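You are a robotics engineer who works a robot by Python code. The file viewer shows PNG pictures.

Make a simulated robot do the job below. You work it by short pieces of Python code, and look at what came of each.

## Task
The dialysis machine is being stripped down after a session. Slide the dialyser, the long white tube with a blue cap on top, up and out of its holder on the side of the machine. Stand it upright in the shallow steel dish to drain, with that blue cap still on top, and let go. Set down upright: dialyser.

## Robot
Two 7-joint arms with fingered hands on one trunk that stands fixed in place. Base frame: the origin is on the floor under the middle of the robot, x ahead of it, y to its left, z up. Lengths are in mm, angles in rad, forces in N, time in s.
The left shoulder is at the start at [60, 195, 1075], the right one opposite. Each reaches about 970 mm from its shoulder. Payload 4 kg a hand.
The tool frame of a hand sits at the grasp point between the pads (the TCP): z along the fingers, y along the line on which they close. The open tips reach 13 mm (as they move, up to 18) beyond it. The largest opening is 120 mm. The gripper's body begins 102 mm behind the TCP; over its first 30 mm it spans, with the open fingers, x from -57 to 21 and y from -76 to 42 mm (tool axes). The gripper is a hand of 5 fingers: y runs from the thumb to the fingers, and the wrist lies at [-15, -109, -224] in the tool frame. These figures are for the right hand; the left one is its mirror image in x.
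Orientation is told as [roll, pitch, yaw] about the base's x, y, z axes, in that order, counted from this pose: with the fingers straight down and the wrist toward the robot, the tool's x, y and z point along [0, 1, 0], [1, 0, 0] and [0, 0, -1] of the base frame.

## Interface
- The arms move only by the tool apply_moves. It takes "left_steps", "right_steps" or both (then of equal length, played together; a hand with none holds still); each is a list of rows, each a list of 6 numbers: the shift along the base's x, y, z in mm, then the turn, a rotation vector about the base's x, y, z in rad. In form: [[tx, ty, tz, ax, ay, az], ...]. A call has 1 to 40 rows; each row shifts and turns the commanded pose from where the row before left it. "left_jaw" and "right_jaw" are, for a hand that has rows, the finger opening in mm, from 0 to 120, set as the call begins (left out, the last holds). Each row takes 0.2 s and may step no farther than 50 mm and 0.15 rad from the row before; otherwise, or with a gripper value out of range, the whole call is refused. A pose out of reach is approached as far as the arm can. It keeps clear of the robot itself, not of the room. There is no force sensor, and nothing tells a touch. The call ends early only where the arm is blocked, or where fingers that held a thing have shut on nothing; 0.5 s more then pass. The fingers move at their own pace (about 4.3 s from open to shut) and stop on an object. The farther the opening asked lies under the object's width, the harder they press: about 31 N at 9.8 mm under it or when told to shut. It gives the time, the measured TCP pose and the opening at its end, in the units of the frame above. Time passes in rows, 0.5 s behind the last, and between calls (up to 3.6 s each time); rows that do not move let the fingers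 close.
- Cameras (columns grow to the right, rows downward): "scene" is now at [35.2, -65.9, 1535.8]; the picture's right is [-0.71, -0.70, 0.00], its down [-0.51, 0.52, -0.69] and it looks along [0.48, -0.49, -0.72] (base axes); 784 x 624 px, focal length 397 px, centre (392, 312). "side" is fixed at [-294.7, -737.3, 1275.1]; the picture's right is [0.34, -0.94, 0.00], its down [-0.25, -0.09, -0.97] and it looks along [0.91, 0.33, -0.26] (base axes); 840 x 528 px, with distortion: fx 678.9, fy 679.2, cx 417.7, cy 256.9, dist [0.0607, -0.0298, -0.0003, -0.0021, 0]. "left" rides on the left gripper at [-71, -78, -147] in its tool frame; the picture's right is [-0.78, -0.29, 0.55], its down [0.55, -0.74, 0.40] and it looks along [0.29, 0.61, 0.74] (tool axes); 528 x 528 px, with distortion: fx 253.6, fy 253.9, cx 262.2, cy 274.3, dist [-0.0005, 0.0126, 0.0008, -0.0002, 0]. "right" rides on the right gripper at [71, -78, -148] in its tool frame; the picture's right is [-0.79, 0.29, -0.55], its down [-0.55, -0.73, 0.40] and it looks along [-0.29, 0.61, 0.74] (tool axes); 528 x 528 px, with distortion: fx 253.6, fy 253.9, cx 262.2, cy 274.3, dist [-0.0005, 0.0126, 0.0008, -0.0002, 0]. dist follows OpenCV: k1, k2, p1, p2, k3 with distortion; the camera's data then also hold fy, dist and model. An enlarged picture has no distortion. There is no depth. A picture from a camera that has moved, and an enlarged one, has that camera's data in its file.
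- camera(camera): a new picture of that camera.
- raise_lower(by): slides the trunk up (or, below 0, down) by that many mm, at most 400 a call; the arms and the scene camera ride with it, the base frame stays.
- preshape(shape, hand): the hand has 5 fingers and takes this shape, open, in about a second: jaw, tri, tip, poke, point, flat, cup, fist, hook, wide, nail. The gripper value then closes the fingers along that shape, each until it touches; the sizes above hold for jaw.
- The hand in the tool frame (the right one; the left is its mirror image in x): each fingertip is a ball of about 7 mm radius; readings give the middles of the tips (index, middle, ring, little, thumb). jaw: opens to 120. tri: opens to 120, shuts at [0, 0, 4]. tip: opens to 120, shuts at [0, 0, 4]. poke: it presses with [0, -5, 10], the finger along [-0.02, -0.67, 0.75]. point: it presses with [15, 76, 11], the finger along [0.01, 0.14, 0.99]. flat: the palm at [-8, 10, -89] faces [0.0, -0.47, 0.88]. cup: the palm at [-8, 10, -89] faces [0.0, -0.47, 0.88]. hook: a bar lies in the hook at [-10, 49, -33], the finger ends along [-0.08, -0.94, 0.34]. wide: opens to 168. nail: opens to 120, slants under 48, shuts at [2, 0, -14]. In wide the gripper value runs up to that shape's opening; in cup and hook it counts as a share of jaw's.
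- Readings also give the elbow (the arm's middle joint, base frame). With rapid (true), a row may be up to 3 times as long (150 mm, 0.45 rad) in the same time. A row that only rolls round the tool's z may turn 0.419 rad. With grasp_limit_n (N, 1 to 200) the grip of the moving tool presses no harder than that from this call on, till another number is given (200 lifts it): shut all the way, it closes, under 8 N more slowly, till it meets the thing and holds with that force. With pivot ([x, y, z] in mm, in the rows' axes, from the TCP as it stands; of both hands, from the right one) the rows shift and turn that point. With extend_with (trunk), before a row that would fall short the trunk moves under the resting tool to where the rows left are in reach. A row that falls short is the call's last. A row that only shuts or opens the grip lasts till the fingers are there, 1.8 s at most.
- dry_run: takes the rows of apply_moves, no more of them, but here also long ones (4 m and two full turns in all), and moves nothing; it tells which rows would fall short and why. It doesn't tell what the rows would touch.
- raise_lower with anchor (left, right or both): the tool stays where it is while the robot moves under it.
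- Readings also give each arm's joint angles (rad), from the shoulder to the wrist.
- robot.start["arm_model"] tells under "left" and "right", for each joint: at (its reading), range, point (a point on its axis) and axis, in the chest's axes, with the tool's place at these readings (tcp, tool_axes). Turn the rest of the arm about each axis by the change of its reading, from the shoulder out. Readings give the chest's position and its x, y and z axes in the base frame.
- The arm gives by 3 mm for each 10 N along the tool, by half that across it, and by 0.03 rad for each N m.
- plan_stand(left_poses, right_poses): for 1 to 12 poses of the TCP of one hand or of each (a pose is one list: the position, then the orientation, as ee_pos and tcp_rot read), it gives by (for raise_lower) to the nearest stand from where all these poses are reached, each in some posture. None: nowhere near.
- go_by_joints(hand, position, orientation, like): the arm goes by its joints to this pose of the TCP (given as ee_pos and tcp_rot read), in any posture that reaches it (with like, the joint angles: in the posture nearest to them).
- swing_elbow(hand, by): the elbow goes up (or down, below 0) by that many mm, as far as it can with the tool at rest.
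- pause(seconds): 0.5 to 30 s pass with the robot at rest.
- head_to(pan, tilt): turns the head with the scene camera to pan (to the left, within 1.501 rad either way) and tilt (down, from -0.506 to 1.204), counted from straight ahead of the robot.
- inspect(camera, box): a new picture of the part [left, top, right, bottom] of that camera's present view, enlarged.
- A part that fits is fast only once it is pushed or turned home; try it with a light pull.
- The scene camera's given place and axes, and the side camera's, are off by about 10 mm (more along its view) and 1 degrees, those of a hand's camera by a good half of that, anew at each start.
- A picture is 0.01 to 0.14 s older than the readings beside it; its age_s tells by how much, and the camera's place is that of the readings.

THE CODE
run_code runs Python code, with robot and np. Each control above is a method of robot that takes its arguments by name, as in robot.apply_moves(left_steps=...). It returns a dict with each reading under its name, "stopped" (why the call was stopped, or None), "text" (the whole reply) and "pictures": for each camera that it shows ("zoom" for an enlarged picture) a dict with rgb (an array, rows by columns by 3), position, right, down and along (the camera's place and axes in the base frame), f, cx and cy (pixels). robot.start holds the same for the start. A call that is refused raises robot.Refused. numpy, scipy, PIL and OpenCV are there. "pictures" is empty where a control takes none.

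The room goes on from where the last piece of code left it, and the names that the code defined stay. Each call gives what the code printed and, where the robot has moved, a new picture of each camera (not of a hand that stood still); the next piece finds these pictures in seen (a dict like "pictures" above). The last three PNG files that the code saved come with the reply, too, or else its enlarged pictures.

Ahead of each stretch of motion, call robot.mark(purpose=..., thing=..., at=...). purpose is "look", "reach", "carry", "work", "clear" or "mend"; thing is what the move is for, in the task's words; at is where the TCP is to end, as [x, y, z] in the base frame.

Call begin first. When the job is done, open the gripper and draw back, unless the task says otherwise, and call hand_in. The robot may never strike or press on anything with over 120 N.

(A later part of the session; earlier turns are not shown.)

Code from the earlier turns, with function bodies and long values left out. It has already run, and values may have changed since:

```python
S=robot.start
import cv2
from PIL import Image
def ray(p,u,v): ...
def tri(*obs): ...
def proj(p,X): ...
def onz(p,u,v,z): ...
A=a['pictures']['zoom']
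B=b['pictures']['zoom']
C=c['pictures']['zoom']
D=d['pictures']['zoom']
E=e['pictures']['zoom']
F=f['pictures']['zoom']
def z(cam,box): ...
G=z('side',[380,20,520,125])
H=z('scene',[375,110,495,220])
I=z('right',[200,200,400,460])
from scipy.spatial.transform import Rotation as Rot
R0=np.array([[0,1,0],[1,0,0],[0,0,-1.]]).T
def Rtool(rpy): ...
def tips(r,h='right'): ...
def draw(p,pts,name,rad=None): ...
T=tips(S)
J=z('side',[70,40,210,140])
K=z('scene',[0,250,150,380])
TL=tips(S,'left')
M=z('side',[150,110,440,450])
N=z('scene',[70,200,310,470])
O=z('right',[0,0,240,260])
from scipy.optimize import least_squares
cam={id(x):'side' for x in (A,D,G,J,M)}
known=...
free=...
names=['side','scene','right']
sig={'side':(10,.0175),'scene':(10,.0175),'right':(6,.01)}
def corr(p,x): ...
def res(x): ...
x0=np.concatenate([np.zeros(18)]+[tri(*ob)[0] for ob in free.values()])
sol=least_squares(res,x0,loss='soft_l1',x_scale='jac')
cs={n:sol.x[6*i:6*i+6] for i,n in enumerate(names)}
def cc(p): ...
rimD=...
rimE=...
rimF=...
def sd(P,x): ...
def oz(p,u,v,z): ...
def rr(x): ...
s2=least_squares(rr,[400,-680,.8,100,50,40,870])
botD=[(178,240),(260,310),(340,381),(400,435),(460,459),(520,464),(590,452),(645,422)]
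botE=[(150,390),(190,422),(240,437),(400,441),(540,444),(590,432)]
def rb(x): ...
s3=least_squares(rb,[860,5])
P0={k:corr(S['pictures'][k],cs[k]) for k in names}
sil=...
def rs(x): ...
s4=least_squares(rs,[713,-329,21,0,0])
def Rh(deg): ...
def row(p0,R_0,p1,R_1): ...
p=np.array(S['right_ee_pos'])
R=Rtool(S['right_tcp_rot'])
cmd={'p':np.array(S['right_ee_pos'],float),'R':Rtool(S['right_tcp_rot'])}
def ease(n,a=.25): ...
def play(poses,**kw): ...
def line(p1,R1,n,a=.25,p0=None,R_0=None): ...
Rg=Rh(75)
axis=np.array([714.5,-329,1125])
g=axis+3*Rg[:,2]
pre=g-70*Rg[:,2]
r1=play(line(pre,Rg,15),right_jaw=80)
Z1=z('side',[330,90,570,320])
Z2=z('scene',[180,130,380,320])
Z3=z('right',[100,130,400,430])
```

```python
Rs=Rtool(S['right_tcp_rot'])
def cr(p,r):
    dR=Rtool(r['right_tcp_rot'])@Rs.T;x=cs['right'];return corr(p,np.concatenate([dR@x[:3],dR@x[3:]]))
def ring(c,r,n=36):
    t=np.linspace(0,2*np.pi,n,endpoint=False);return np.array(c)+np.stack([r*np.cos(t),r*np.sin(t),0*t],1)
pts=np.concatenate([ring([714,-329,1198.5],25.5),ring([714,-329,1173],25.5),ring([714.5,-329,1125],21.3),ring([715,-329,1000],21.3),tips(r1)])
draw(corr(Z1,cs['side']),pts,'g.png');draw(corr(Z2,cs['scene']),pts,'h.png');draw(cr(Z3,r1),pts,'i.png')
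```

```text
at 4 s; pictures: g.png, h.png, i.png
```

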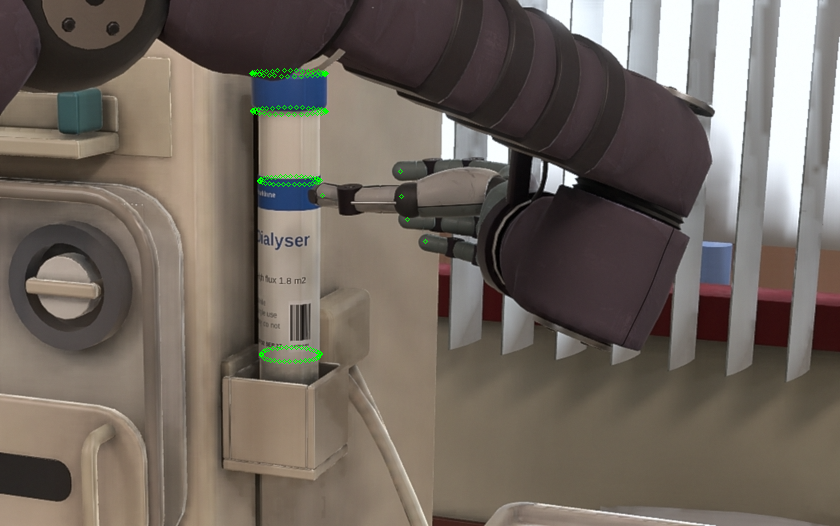

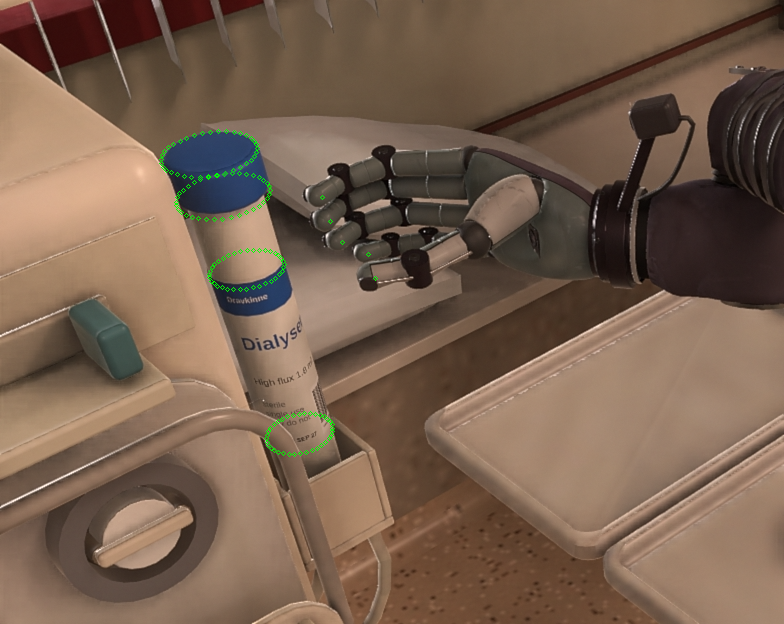

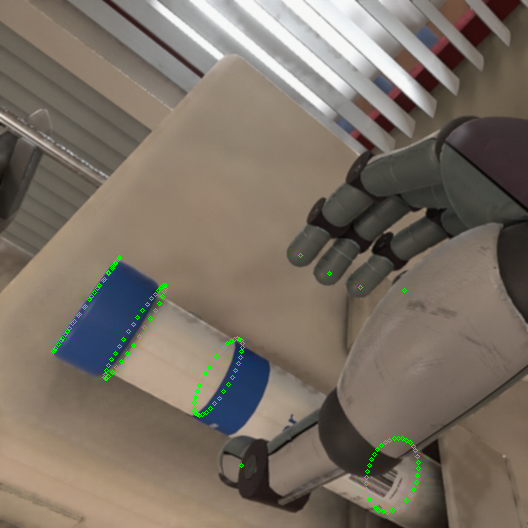

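```python
g=np.array([714,-328.7,1125])+2*Rg[:,2]
robot.mark(purpose='reach',thing='dialyser',at=[float(v) for v in g])
r2=play(line(g,Rg,6))
r3=play([(g,Rg)]*2,right_jaw=30,grasp_limit_n=25)
Z1=z('side',[330,90,500,320]);Z2=z('scene',[180,150,320,320]);Z3=z('right',[100,180,400,480])
pts=np.concatenate([ring([714,-329,1198.5],25.5),ring([714.5,-329,1125],21.3),ring([715,-329,1000],21.3),tips(r3)])
draw(corr(Z1,cs['side']),pts,'g.png');draw(corr(Z2,cs['scene']),pts,'h.png');draw(cr(Z3,r3),pts,'i.png')
```

```text
stopped None
time_s 6.2
left_ee_pos [487.6, -45.6, 1211.4]
right_ee_pos [715.1, -326.6, 1126.5]
right_tcp_rot [1.568, -0.001, -0.264]
right_opening 80.0
right_shape jaw
right_fingertips [[6.4, 47.1, 5.2], [-11.1, 47.7, 4.6], [-27.3, 48.2, 0.1], [-41.9, 49.8, -14.6], [0.3, -47.6, 4.1]]
right_joint angles [0.482, 0.609, -0.058, 1.234, 1.492, 1.131, -0.489]
right_elbow [266.4, -388.7, 1288.5]
right joints allow a turn about the tool's z of [1.745, -1.571]
chest position [1.6, -1.6, 1073.8]
stopped None
time_s 7.8
left_ee_pos [487.6, -45.5, 1211.4]
right_ee_pos [715.0, -326.5, 1126.8]
right_tcp_rot [1.565, -0.007, -0.262]
right_opening 38.6
right_shape jaw
right_fingertips [[5.7, 25.3, 5.6], [-11.4, 25.0, 4.5], [-28.4, 27.5, -0.2], [-43.4, 24.7, -16.3], [0.7, -32.1, 4.3]]
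right_joint angles [0.482, 0.611, -0.056, 1.234, 1.492, 1.133, -0.492]
right_elbow [266.4, -388.7, 1288.5]
right joints allow a turn about the tool's z of [1.745, -1.571]
chest position [1.6, -1.5, 1073.8]
at 8 s; pictures: scene, right, side, g.png, h.png, i.png
```

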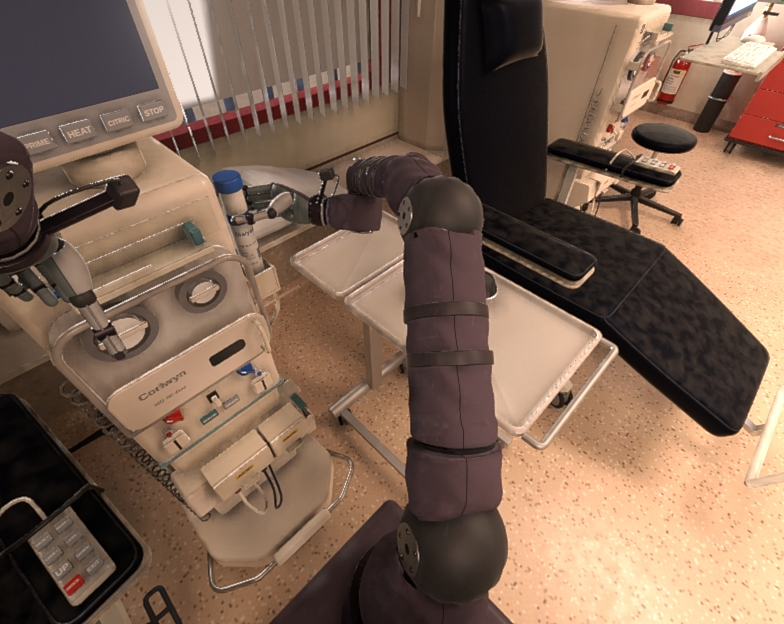

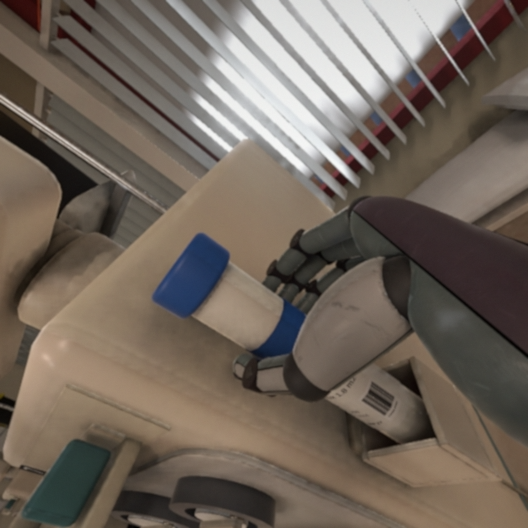

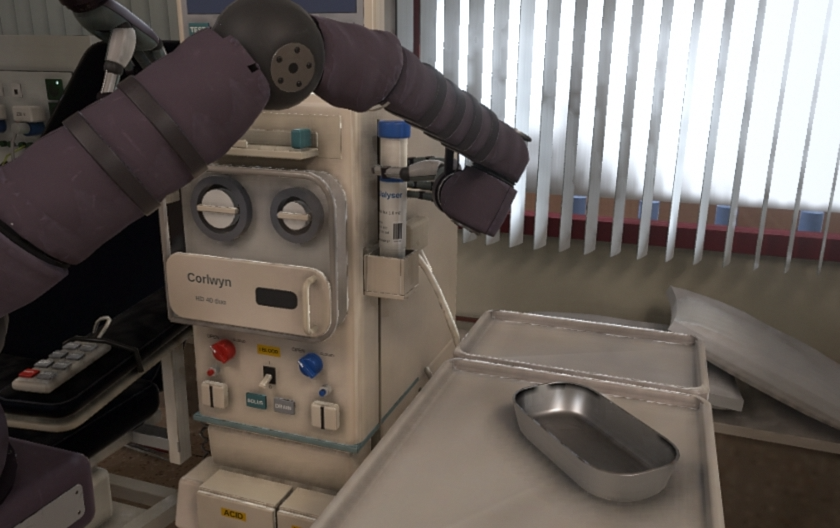

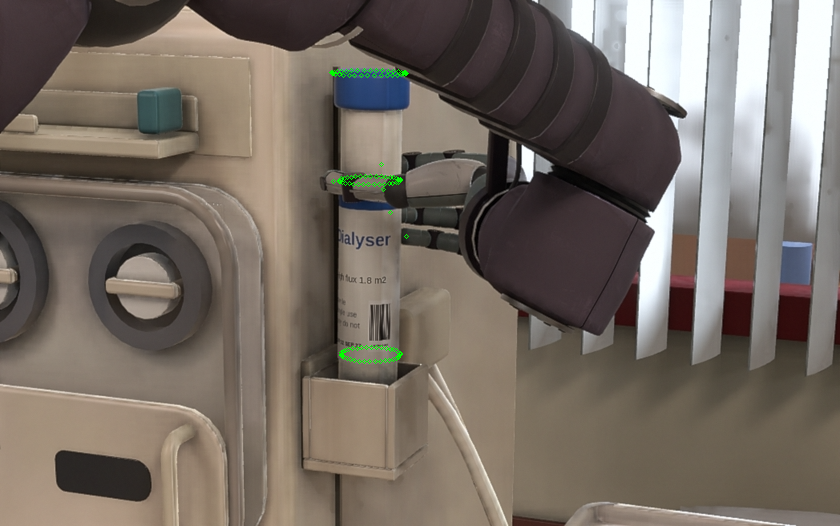

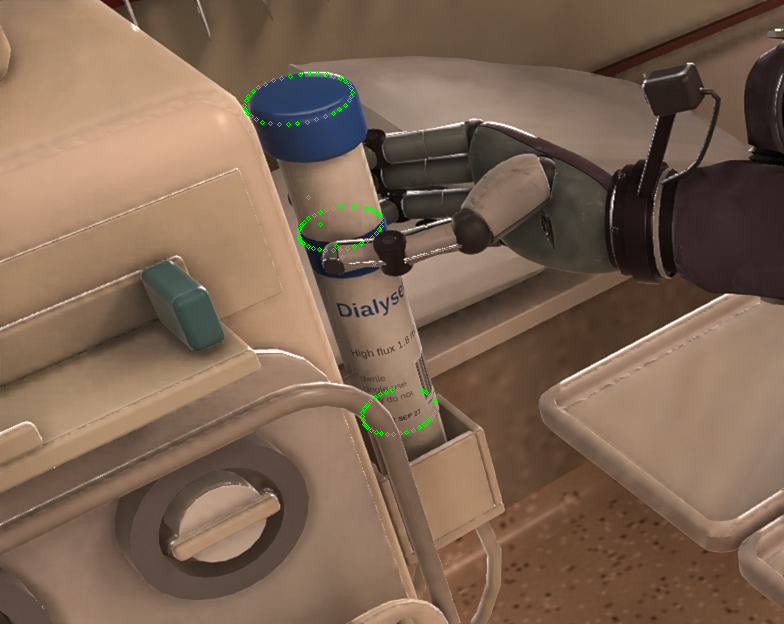

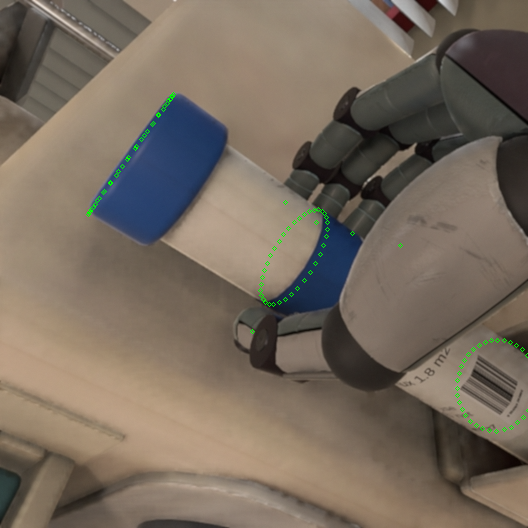

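```python
up=g+[0,0,82]
robot.mark(purpose='carry',thing='dialyser',at=[float(v) for v in up])
r4=play(line(up,Rg,9))
Z1=z('side',[330,50,500,320]);Z2=z('scene',[170,110,320,310]);Z3=z('right',[140,200,480,528])
```

```text
stopped None
time_s 10.0
left_ee_pos [487.7, -45.6, 1211.4]
right_ee_pos [713.2, -325.9, 1208.5]
right_tcp_rot [1.564, 0.0, -0.262]
right_opening 38.0
right_shape jaw
right_fingertips [[5.4, 25.4, 5.4], [-12.1, 24.7, 4.4], [-27.0, 27.6, 0.2], [-43.4, 24.7, -16.3], [0.7, -32.1, 4.3]]
right_joint angles [0.424, 0.508, -0.061, 1.178, 1.417, 1.101, -0.305]
right_elbow [245.1, -374.6, 1316.2]
right joints allow a turn about the tool's z of [1.396, -1.571]
chest position [1.6, -1.6, 1073.8]
at 10 s; pictures: scene, right, side, 034_zoom.png, 035_zoom.png, 036_zoom.png
```

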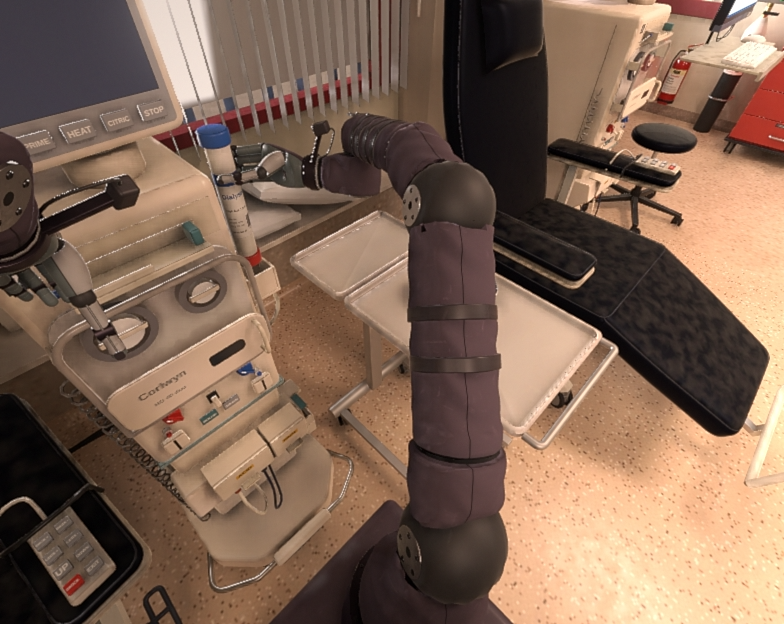

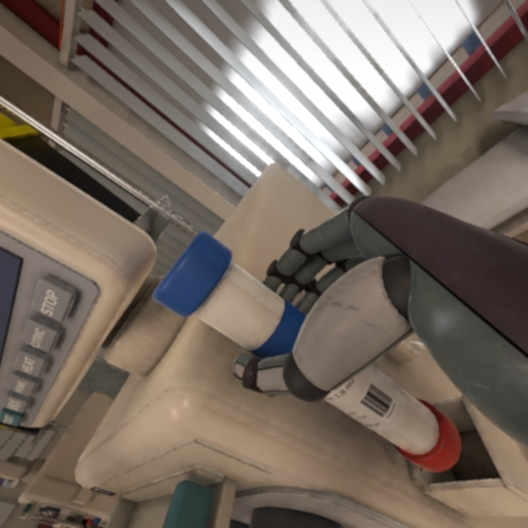

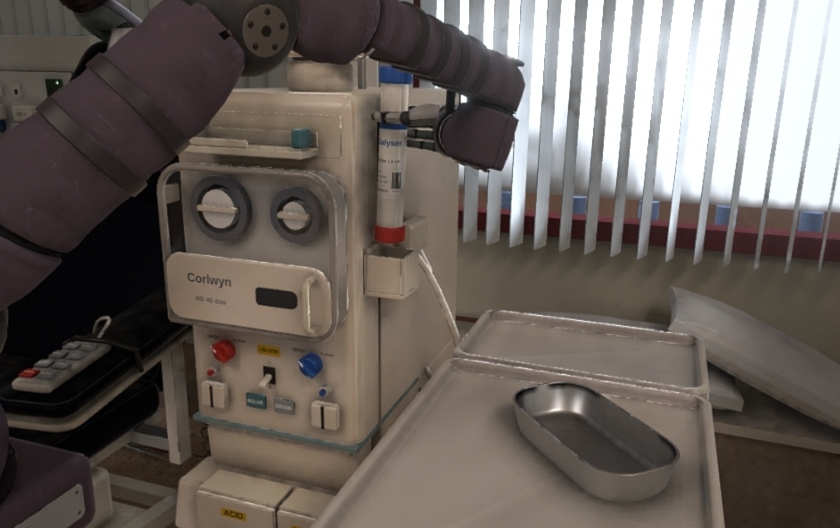

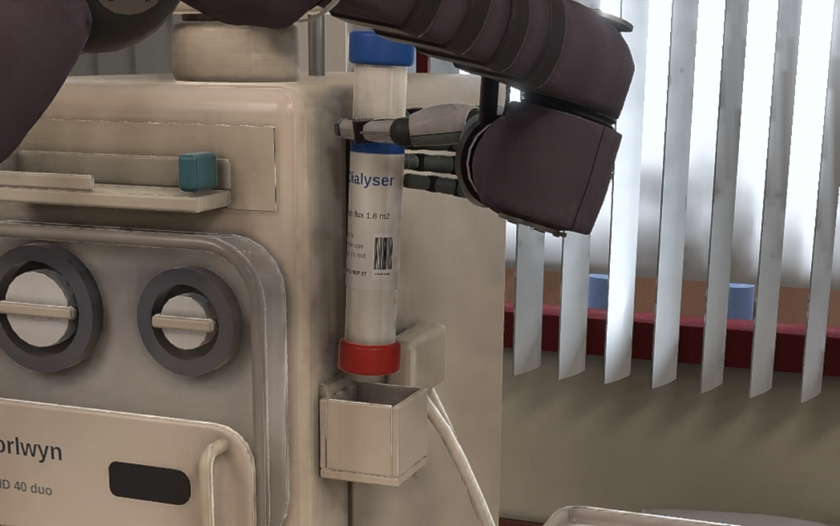

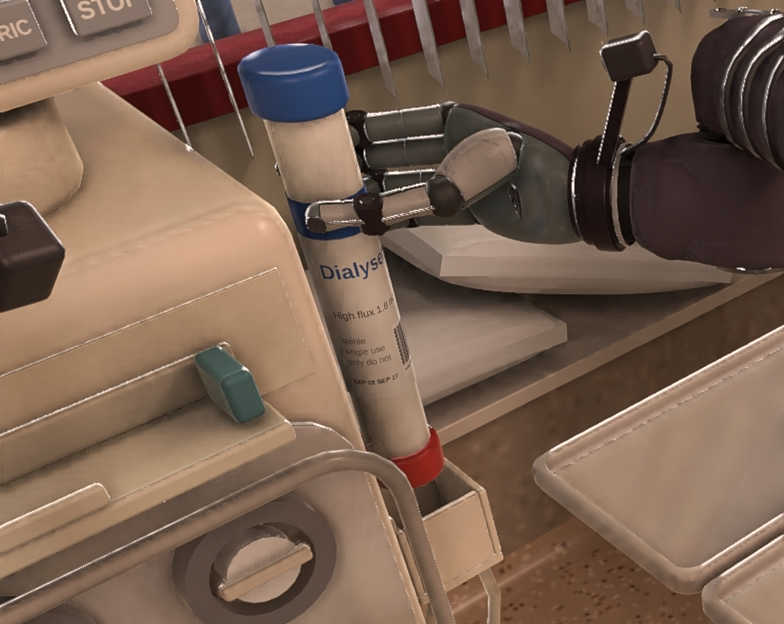

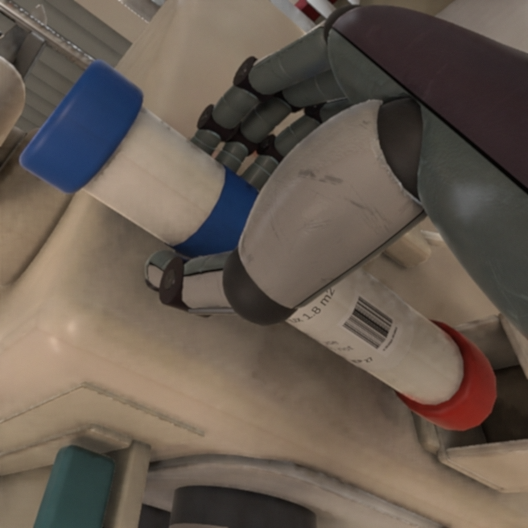

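```python
from scipy.spatial import ConvexHull
def mask(p,col):
    im=p['rgb'].astype(float);r_,g_,b_=im[...,0],im[...,1],im[...,2]
    return ((b_>1.25*r_)&(b_>1.15*g_)&(b_>25)) if col=='b' else ((r_>2.0*g_)&(r_>2.0*b_)&(r_>45))
def cappts(c,ax,rad,h,bev=2.5):
    u=np.cross(ax,[1,0,0]);u/=np.linalg.norm(u);v=np.cross(ax,u);t=np.linspace(0,2*np.pi,72,endpoint=False)
    cir=np.outer(np.cos(t),u)+np.outer(np.sin(t),v)
    return np.concatenate([c+cir*(rad-bev),c+ax*bev+cir*rad,c+ax*(h-bev)+cir*rad,c+ax*h+cir*(rad-bev)])
def hull_d(p,P3,uv):
    e=ConvexHull(proj(p,P3)).equations
    return (np.array(uv,float)@e[:,:2].T+e[:,2]).max(1)*((P3.mean(0)-p['position'])@p['along'])/p['f']
def fit_tube(views,top,bot,fix=None,gate=(5,2.5,1.5)):
    x=np.array(list(top)+list(bot)+[25,24.])
    def caps(x):
        ax=(x[:3]-x[3:6]);ax/=np.linalg.norm(ax)
        return {'b':cappts(x[:3],-ax,x[6],x[7]),'r':cappts(x[3:6],ax,x[6],x[7])}
    cont={}
    for i,p in enumerate(views):
        for col in 'br':
            m=cv2.morphologyEx(mask(p,col).astype(np.uint8),cv2.MORPH_OPEN,np.ones((3,3)))
            cs_=[c[:,0] for c in cv2.findContours(m,cv2.RETR_EXTERNAL,cv2.CHAIN_APPROX_NONE)[0] if len(c)>40]
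            if cs_:cont[i,col]=np.concatenate(cs_)[::2]
    for gt in gate:
        cp=caps(x);sel={k:uv[np.abs(hull_d(views[k[0]],cp[k[1]],uv))<gt] for k,uv in cont.items()}
        def f(x):
            cp=caps(x);return np.concatenate([hull_d(views[k[0]],cp[k[1]],uv) for k,uv in sel.items() if len(uv)])
        s=least_squares(f,x,loss='cauchy',f_scale=.7,diff_step=1e-5);x=s.x
    print({k:len(v) for k,v in sel.items()},'rms',s.fun.std())
    cp=caps(x)
    for p,n in zip(views,'ghi'):
        im=np.ascontiguousarray(p['rgb']).copy()
        for col in 'br':
            uv=proj(p,cp[col]);cv2.polylines(im,[uv[ConvexHull(uv).vertices].round().astype(np.int32)],True,(0,255,0),1)
        Image.fromarray(im).save(n+'.png')
    ax=x[:3]-x[3:6];print('top',x[:3],'bot',x[3:6],'r,h',x[6:],'L',np.linalg.norm(ax),'axis',ax/np.linalg.norm(ax))
    return x
V=[corr(Z1,cs['side']),corr(Z2,cs['scene']),cr(Z3,r4)]
x=fit_tube(V,[713,-330,1281],[708,-322,1005])
R4=Rtool(r4['right_tcp_rot']);p4=np.array(r4['right_ee_pos'])
topT=R4.T@(x[:3]-p4);botT=R4.T@(x[3:6]-p4);print(topT,botT)
```

```text
{(0, 'b'): 68, (0, 'r'): 29, (1, 'b'): 140, (1, 'r'): 19, (2, 'b'): 153, (2, 'r'): 103} rms 0.5275864301127529
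top [ 714.88  -333.985 1281.09 ] bot [ 709.932 -322.925 1005.653] r,h [25.011 24.029] L 275.7033535715182 axis [ 0.018 -0.04   0.999]
[72.539  3.717 -7.867] [-202.828   -3.927    3.406]
at 10 s; pictures: g.png, h.png, i.png
```

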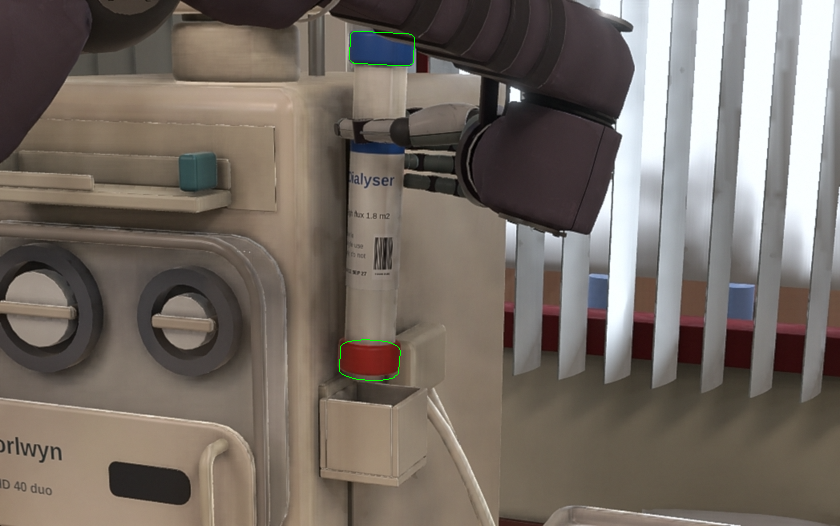

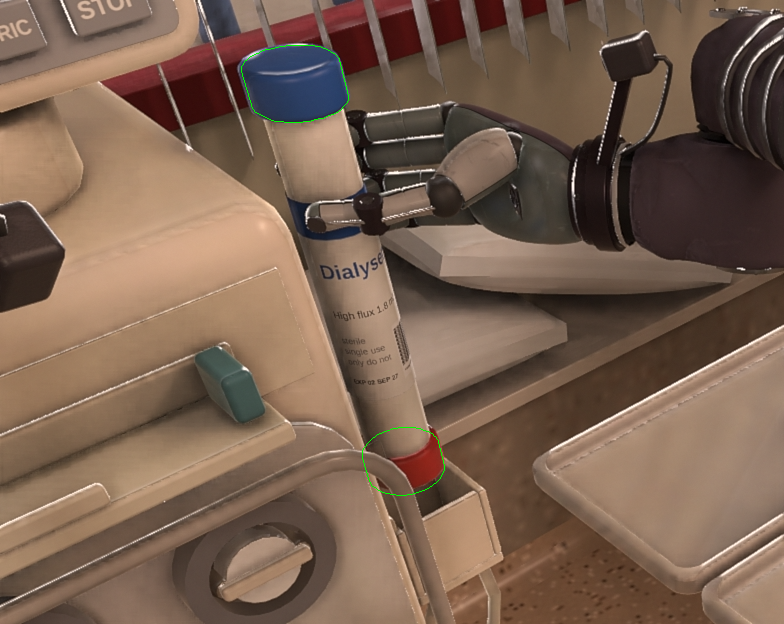

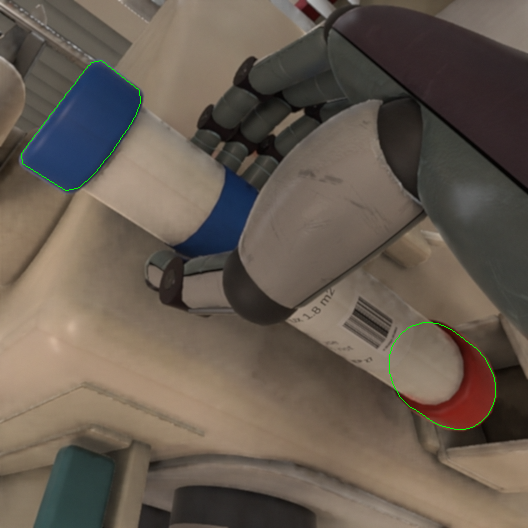

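```python
Y1=z('side',[350,205,440,270]);Y2=z('right',[380,390,480,490])
```

```text
at 10 s; pictures: 038_zoom.png, 039_zoom.png
```

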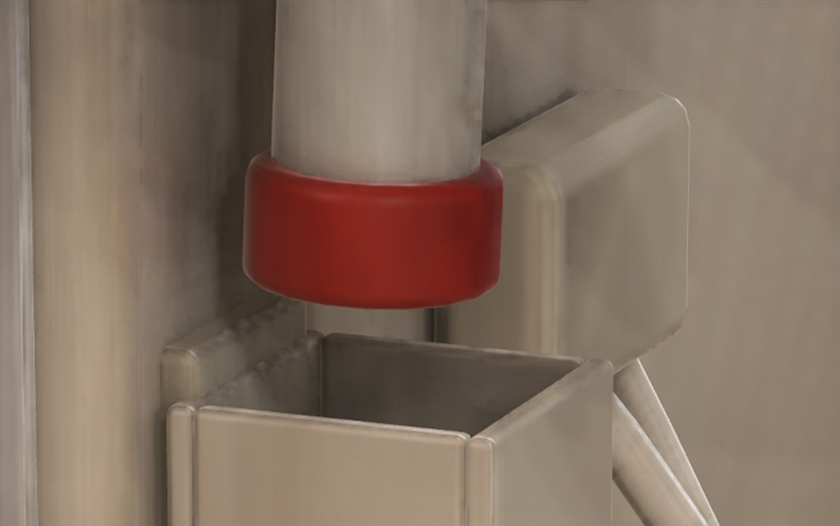

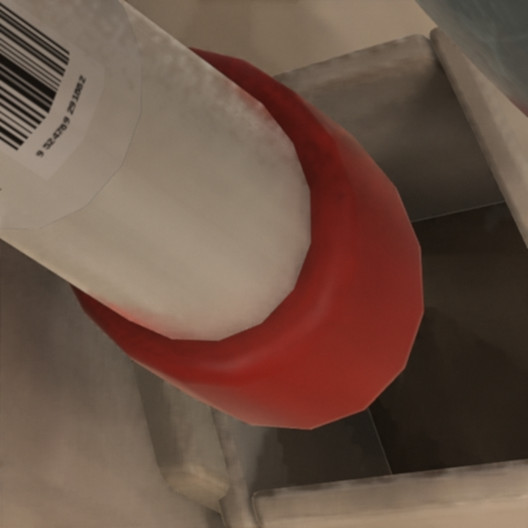

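```python
o1,d1=ray(P0['scene'],520,253);o2,d2=ray(P0['right'],308,450)
t=np.linalg.solve(np.stack([d1[1:],-d2[1:]],1),(o2-o1)[1:]);print('armrest',o1+t[0]*d1,o2+t[1]*d2)
x=fit_tube(V+[corr(Y1,cs['side'])],[715,-334,1281],[708,-322,1009])
topT=R4.T@(x[:3]-p4);botT=R4.T@(x[3:6]-p4);print(topT,botT)
def plumb(R,aT):
    a=R@aT;a/=np.linalg.norm(a);w=np.cross(a,[0,0,1]);return Rot.from_rotvec(w/np.linalg.norm(w)*np.arcsin(np.linalg.norm(w))).as_matrix()@R
Rd=plumb(Rh(55),topT-botT)
over=np.array([418,-684,890])-Rd@botT
print(over)
ctrl=np.array([up,up+[-10,-130,0],[over[0],over[1],1230],[over[0],over[1],1190],over])
from scipy.special import comb
tt=np.linspace(0,1,400);n=len(ctrl)-1
cur=sum(np.outer(comb(n,i)*tt**i*(1-tt)**(n-i),ctrl[i]) for i in range(n+1))
sl=np.concatenate([[0],np.cumsum(np.linalg.norm(np.diff(cur,axis=0),axis=1))]);print(sl[-1]);sl/=sl[-1]
w=Rot.from_matrix(Rd@Rg.T).as_rotvec()
path=[]
for s in ease(22,.3):
    q=np.array([np.interp(s,sl,cur[:,k]) for k in range(3)]);u=np.clip((s-.05)/.85,0,1);u=u*u*(3-2*u)
    Q=Rot.from_rotvec(w*u).as_matrix()@Rg;path.append((q,Q));print((q+Q@botT).round(0))
W=[(cmd['p'],cmd['R'])]+path+[(over-[0,0,30],Rd),(over-[0,0,30]-110*Rd[:,2],Rd)]
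print(robot.dry_run(right_steps=[[float(v) for v in row(*W[i],*W[i+1])] for i in range(len(W)-1)])['text'])
```

```text
armrest [ 328.921 -793.509  982.383] [ 360.899 -793.509  982.383]
{(0, 'b'): 68, (0, 'r'): 55, (1, 'b'): 139, (1, 'r'): 27, (2, 'b'): 153, (2, 'r'): 97, (3, 'r'): 231} rms 0.5120115030904621
top [ 714.879 -333.996 1281.117] bot [ 708.601 -324.505 1009.973] r,h [24.866 24.124] L 271.3832716598917 axis [ 0.023 -0.035  0.999]
[72.566  3.718 -7.878] [-198.521   -4.803    1.506]
[ 419.901 -678.785 1088.508]
539.6287312486097
[ 710. -327. 1008.]
[ 709. -335. 1009.]
[ 706. -347. 1009.]
[ 699. -365. 1009.]
[ 689. -386. 1010.]
[ 674. -412. 1010.]
[ 655. -440. 1011.]
[ 633. -469. 1012.]
[ 611. -496. 1012.]
[ 587. -523. 1012.]
[ 563. -549. 1011.]
[ 539. -574. 1010.]
[ 513. -599. 1006.]
[ 488. -623. 1001.]
[ 463. -646.  992.]
[ 440. -666.  977.]
[ 425. -678.  955.]
[ 420. -683.  932.]
[ 418. -684.  914.]
[ 418. -684.  901.]
[ 418. -684.  893.]
[ 418. -684.  890.]
every row is in reach
right fingertips at the last pose, as now bent (base frame): [[379.0, -779.0, 1069.0], [379.0, -779.0, 1052.0], [378.0, -785.0, 1037.0], [367.0, -798.0, 1022.0], [332.0, -747.0, 1063.0]]
at 10 s; pictures: scene, side, g.png, h.png, i.png
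```

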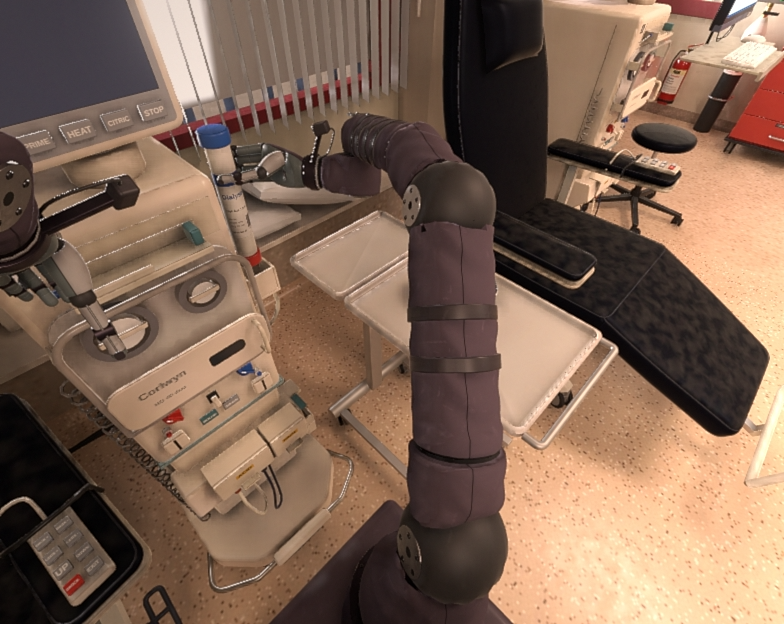

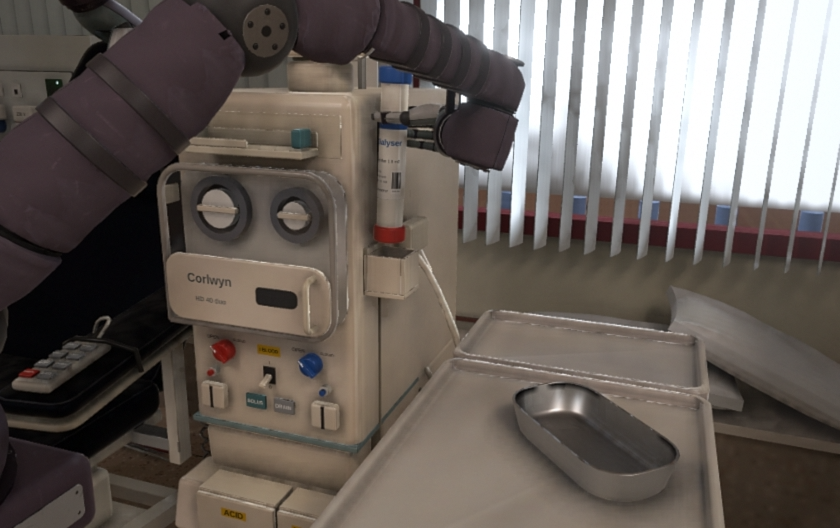

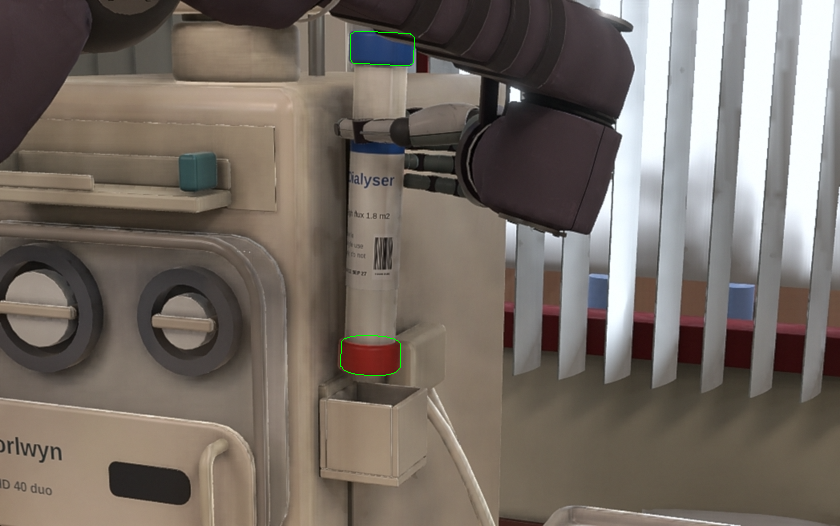

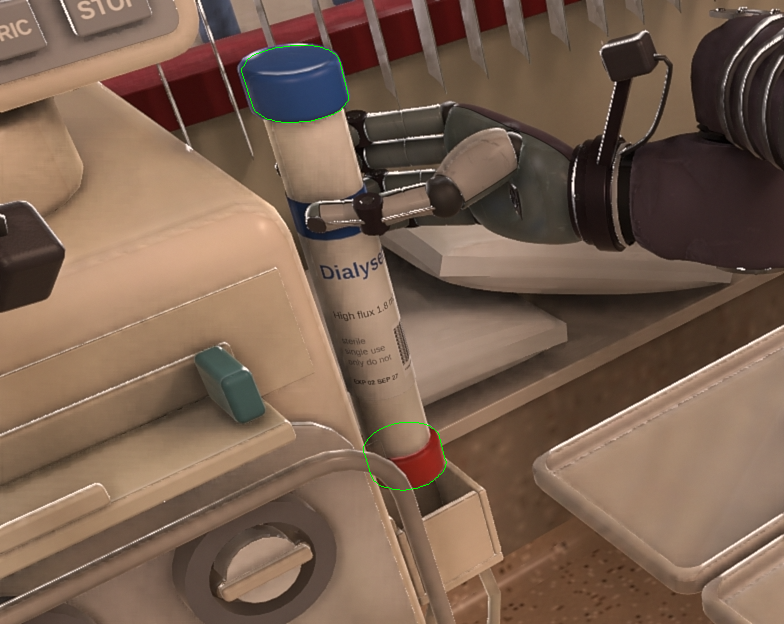

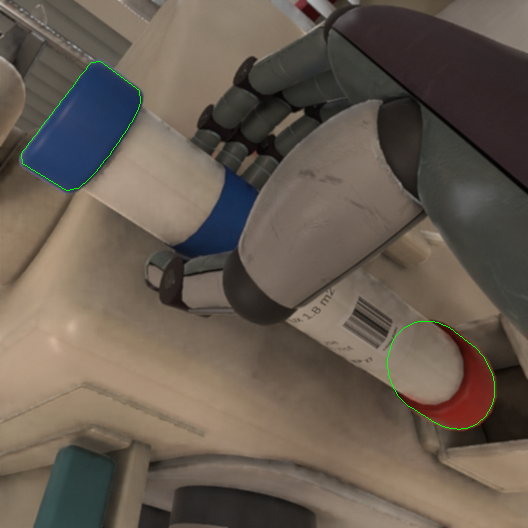

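```python
robot.mark(purpose='carry',thing='dialyser',at=[float(v) for v in over-[0,0,28]])
r5=play(path)
Z1=z('side',[480,170,740,520]);Z2=z('scene',[390,150,560,330]);Z3=z('right',[140,200,500,528])
```

```text
stopped None
time_s 14.7
left_ee_pos [487.6, -45.6, 1211.5]
right_ee_pos [418.8, -677.5, 1090.7]
right_tcp_rot [1.537, -0.027, -0.611]
right_opening 38.1
right_shape jaw
right_fingertips [[6.1, 25.1, 4.5], [-10.4, 25.5, 4.7], [-28.8, 26.6, -0.1], [-43.4, 24.7, -16.3], [0.3, -32.1, 4.1]]
right_joint angles [1.168, 0.614, -0.265, 1.049, 1.597, 1.679, -0.466]
right_elbow [142.4, -490.6, 1253.6]
right joints allow a turn about the tool's z of [1.571, -1.222]
chest position [1.1, -1.7, 1075.8]
at 15 s; pictures: scene, right, side, 043_zoom.png, 044_zoom.png, 045_zoom.png
```

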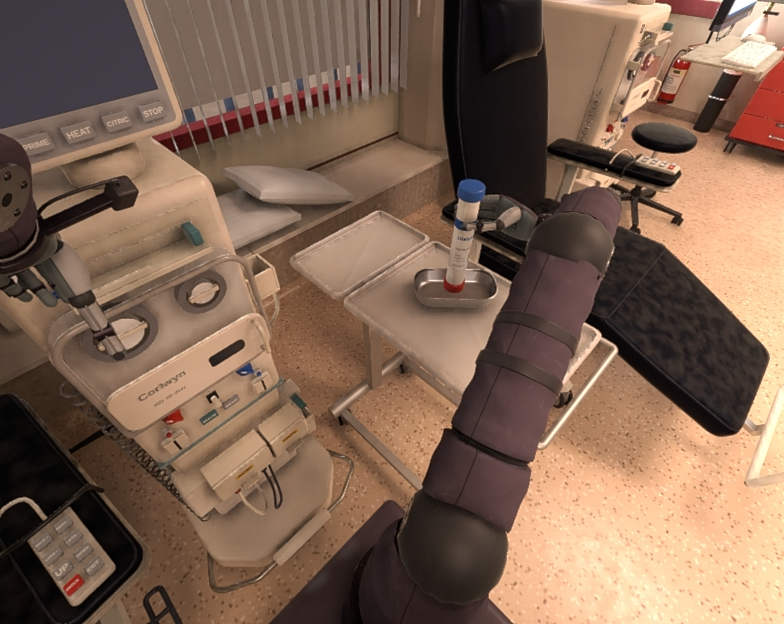

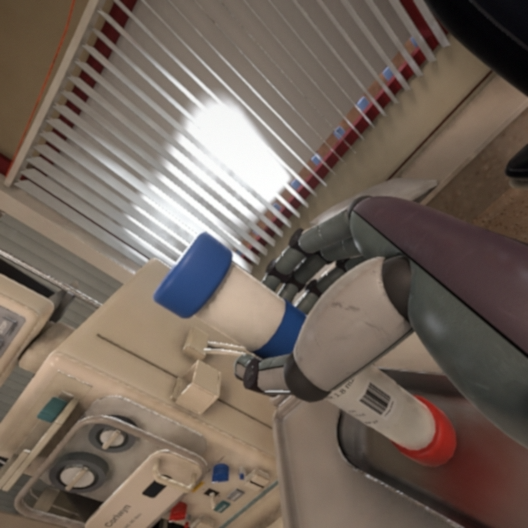

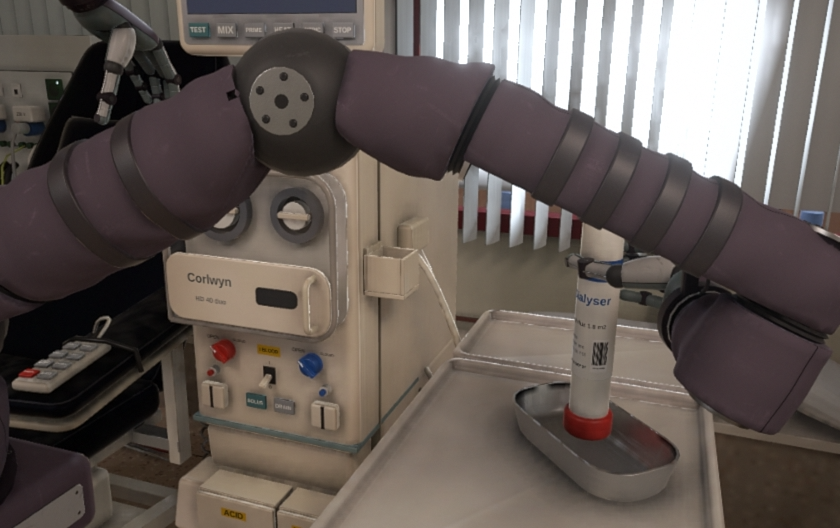

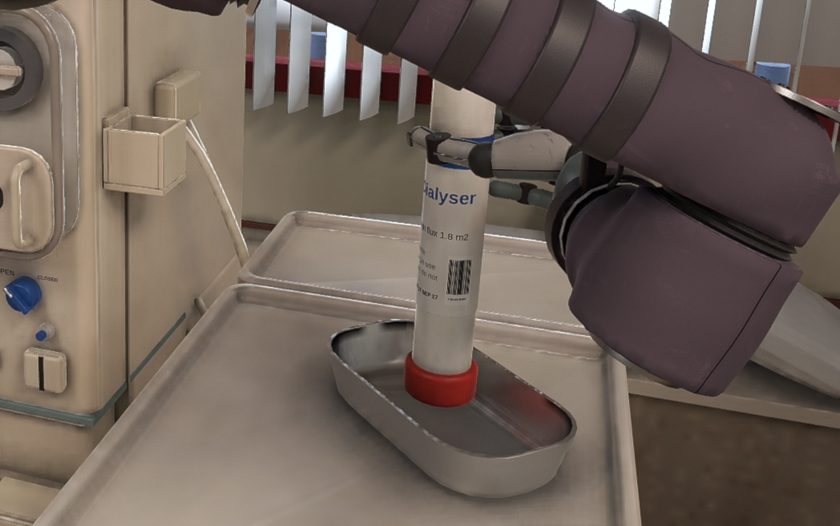

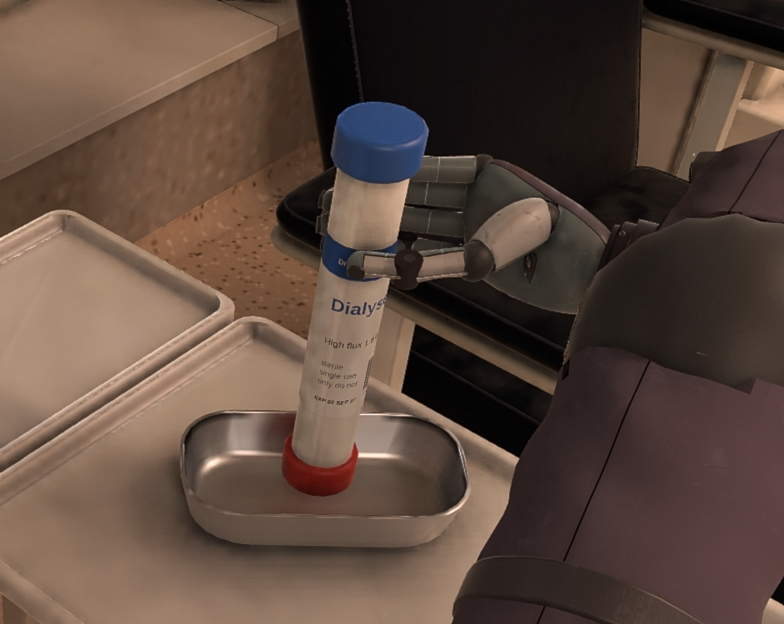

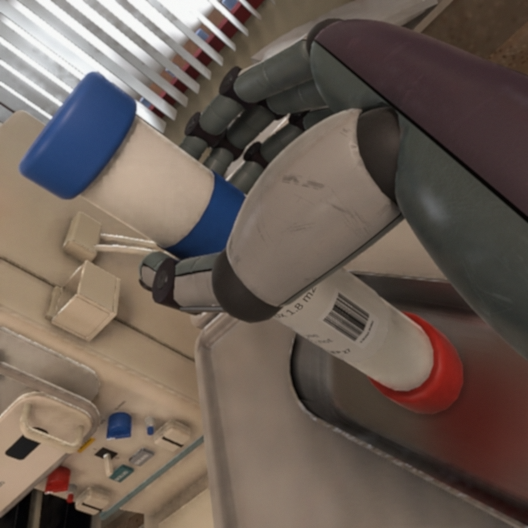

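```python
R5=Rtool(r5['right_tcp_rot']);p5=np.array(r5['right_ee_pos'])
print('pred',p5+R5@topT,p5+R5@botT)
V=[corr(Z1,cs['side']),corr(Z2,cs['scene']),cr(Z3,r5)]
x=fit_tube(V,p5+R5@topT,p5+R5@botT,gate=(8,5,2.5,1.5))
topT5=R5.T@(x[:3]-p5);botT5=R5.T@(x[3:6]-p5);print(topT5,botT5)
```

```text
pred [ 417.125 -682.946 1163.564] [ 416.27  -682.081  892.184]
{(0, 'b'): 0, (0, 'r'): 71, (1, 'b'): 136, (1, 'r'): 73, (2, 'b'): 150, (2, 'r'): 71} rms 0.5749568382824553
top [ 414.53  -682.679 1162.532] bot [ 421.764 -680.914  889.195] r,h [25.396 24.18 ] L 273.4374261694734 axis [-0.026 -0.006  1.   ]
[71.552  1.413 -9.114] [-201.471   -1.055    5.715]
at 15 s; pictures: g.png, h.png, i.png
```

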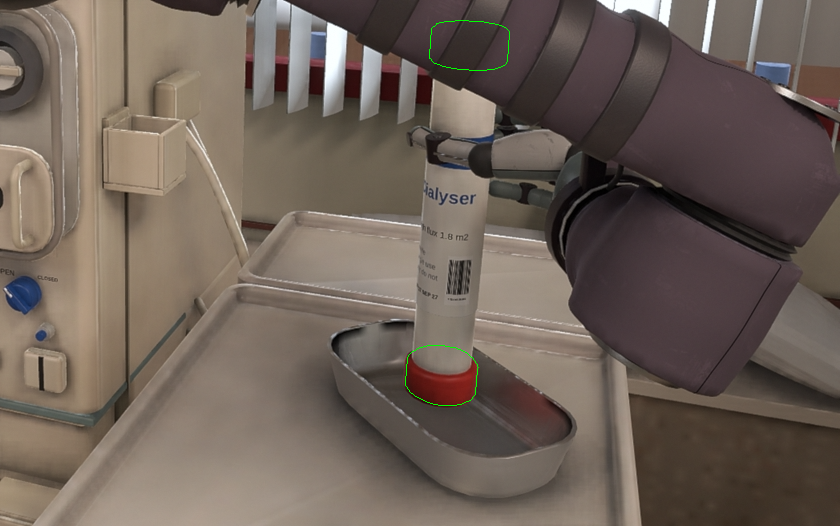

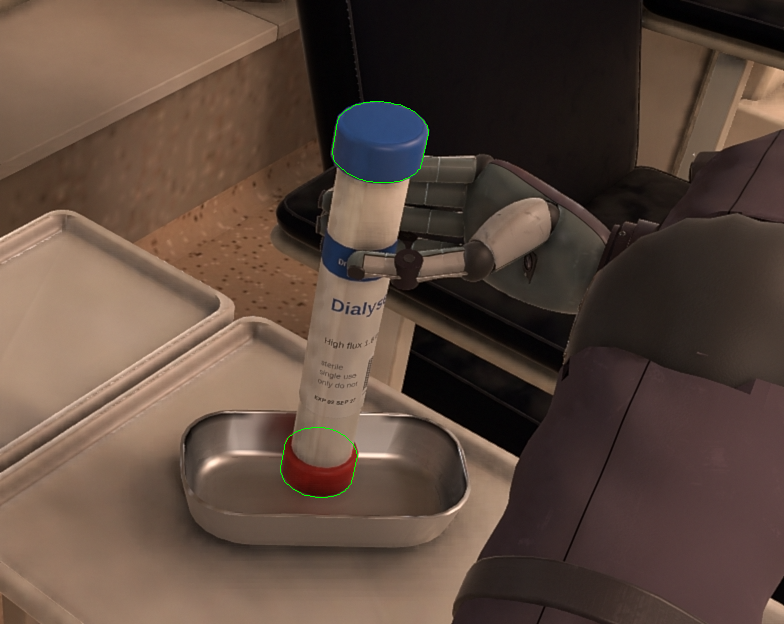

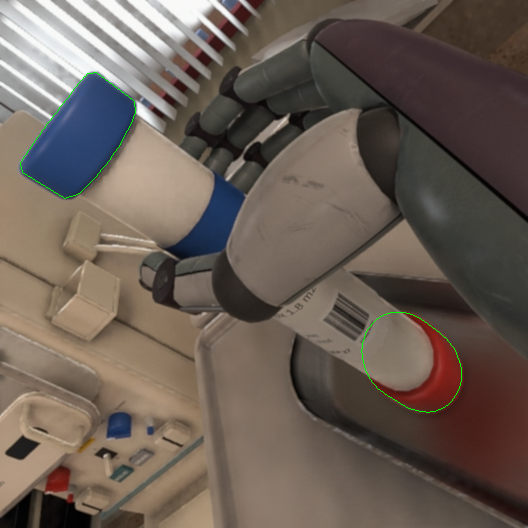

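```python
Hb=z('right',[330,360,470,480]);Sb=z('side',[540,240,680,470])
Rd2=Rot.from_rotvec([-0.004,0.02,0]).as_matrix()@Rd
dn=over+[0,0,-29.5]
robot.mark(purpose='carry',thing='dialyser',at=[float(v) for v in dn])
w=Rot.from_matrix(Rd2@Rd.T).as_rotvec()
r6=play([(over+[0,0,-d_],Rot.from_rotvec(w*min(1,d_/20)).as_matrix()@Rd) for d_ in (3,9,15,20,23.5,26,28,29.5)])
Ha=z('right',[330,360,470,480]);Sa=z('side',[540,240,680,470])
Z1=z('side',[480,170,740,520]);Z2=z('scene',[390,150,560,330]);Z3=z('right',[140,200,500,528])
R6=Rtool(r6['right_tcp_rot']);p6=np.array(r6['right_ee_pos'])
print('pred',p6+R6@topT5,p6+R6@botT5, 'cmd rot',Rot.from_matrix(Rd2@R0.T).as_euler('xyz'),Rot.from_matrix(Rd@R0.T).as_euler('xyz'))
V=[corr(Z1,cs['side']),corr(Z2,cs['scene']),cr(Z3,r6)]
x=fit_tube(V,p6+R6@topT5,p6+R6@botT5,gate=(5,2.5,1.5))
print(R6.T@(x[:3]-p6),R6.T@(x[3:6]-p6))
Image.fromarray(np.hstack([Hb['rgb'],Ha['rgb']])).save('i.png')
```

```text
stopped None
time_s 16.5
left_ee_pos [487.4, -45.3, 1211.4]
right_ee_pos [419.0, -679.0, 1063.8]
right_tcp_rot [1.522, -0.028, -0.608]
right_opening 38.1
right_shape jaw
right_fingertips [[6.6, 25.2, 4.4], [-10.7, 25.1, 4.2], [-28.8, 26.6, -0.1], [-42.2, 25.3, -14.6], [2.7, -32.4, 4.2]]
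right_joint angles [1.173, 0.656, -0.262, 1.042, 1.592, 1.674, -0.513]
right_elbow [143.5, -498.0, 1237.3]
right joints allow a turn about the tool's z of [1.571, -1.222]
chest position [0.8, -1.3, 1075.0]
pred [ 415.301 -683.264 1135.723] [ 420.412 -685.001  862.339] cmd rot [ 1.521 -0.017 -0.61 ] [ 1.536 -0.031 -0.61 ]
{(0, 'b'): 0, (0, 'r'): 35, (1, 'b'): 131, (1, 'r'): 39, (2, 'b'): 146, (2, 'r'): 53} rms 0.5451886103179733
top [ 416.44  -682.851 1137.801] bot [ 418.137 -682.321  863.32 ] r,h [25.402 24.16 ] L 274.48659103547914 axis [-0.006 -0.002  1.   ]
[73.655  2.17  -8.226] [-200.353   -4.425    6.561]
at 17 s; pictures: scene, right, side, g.png, h.png, i.png
```

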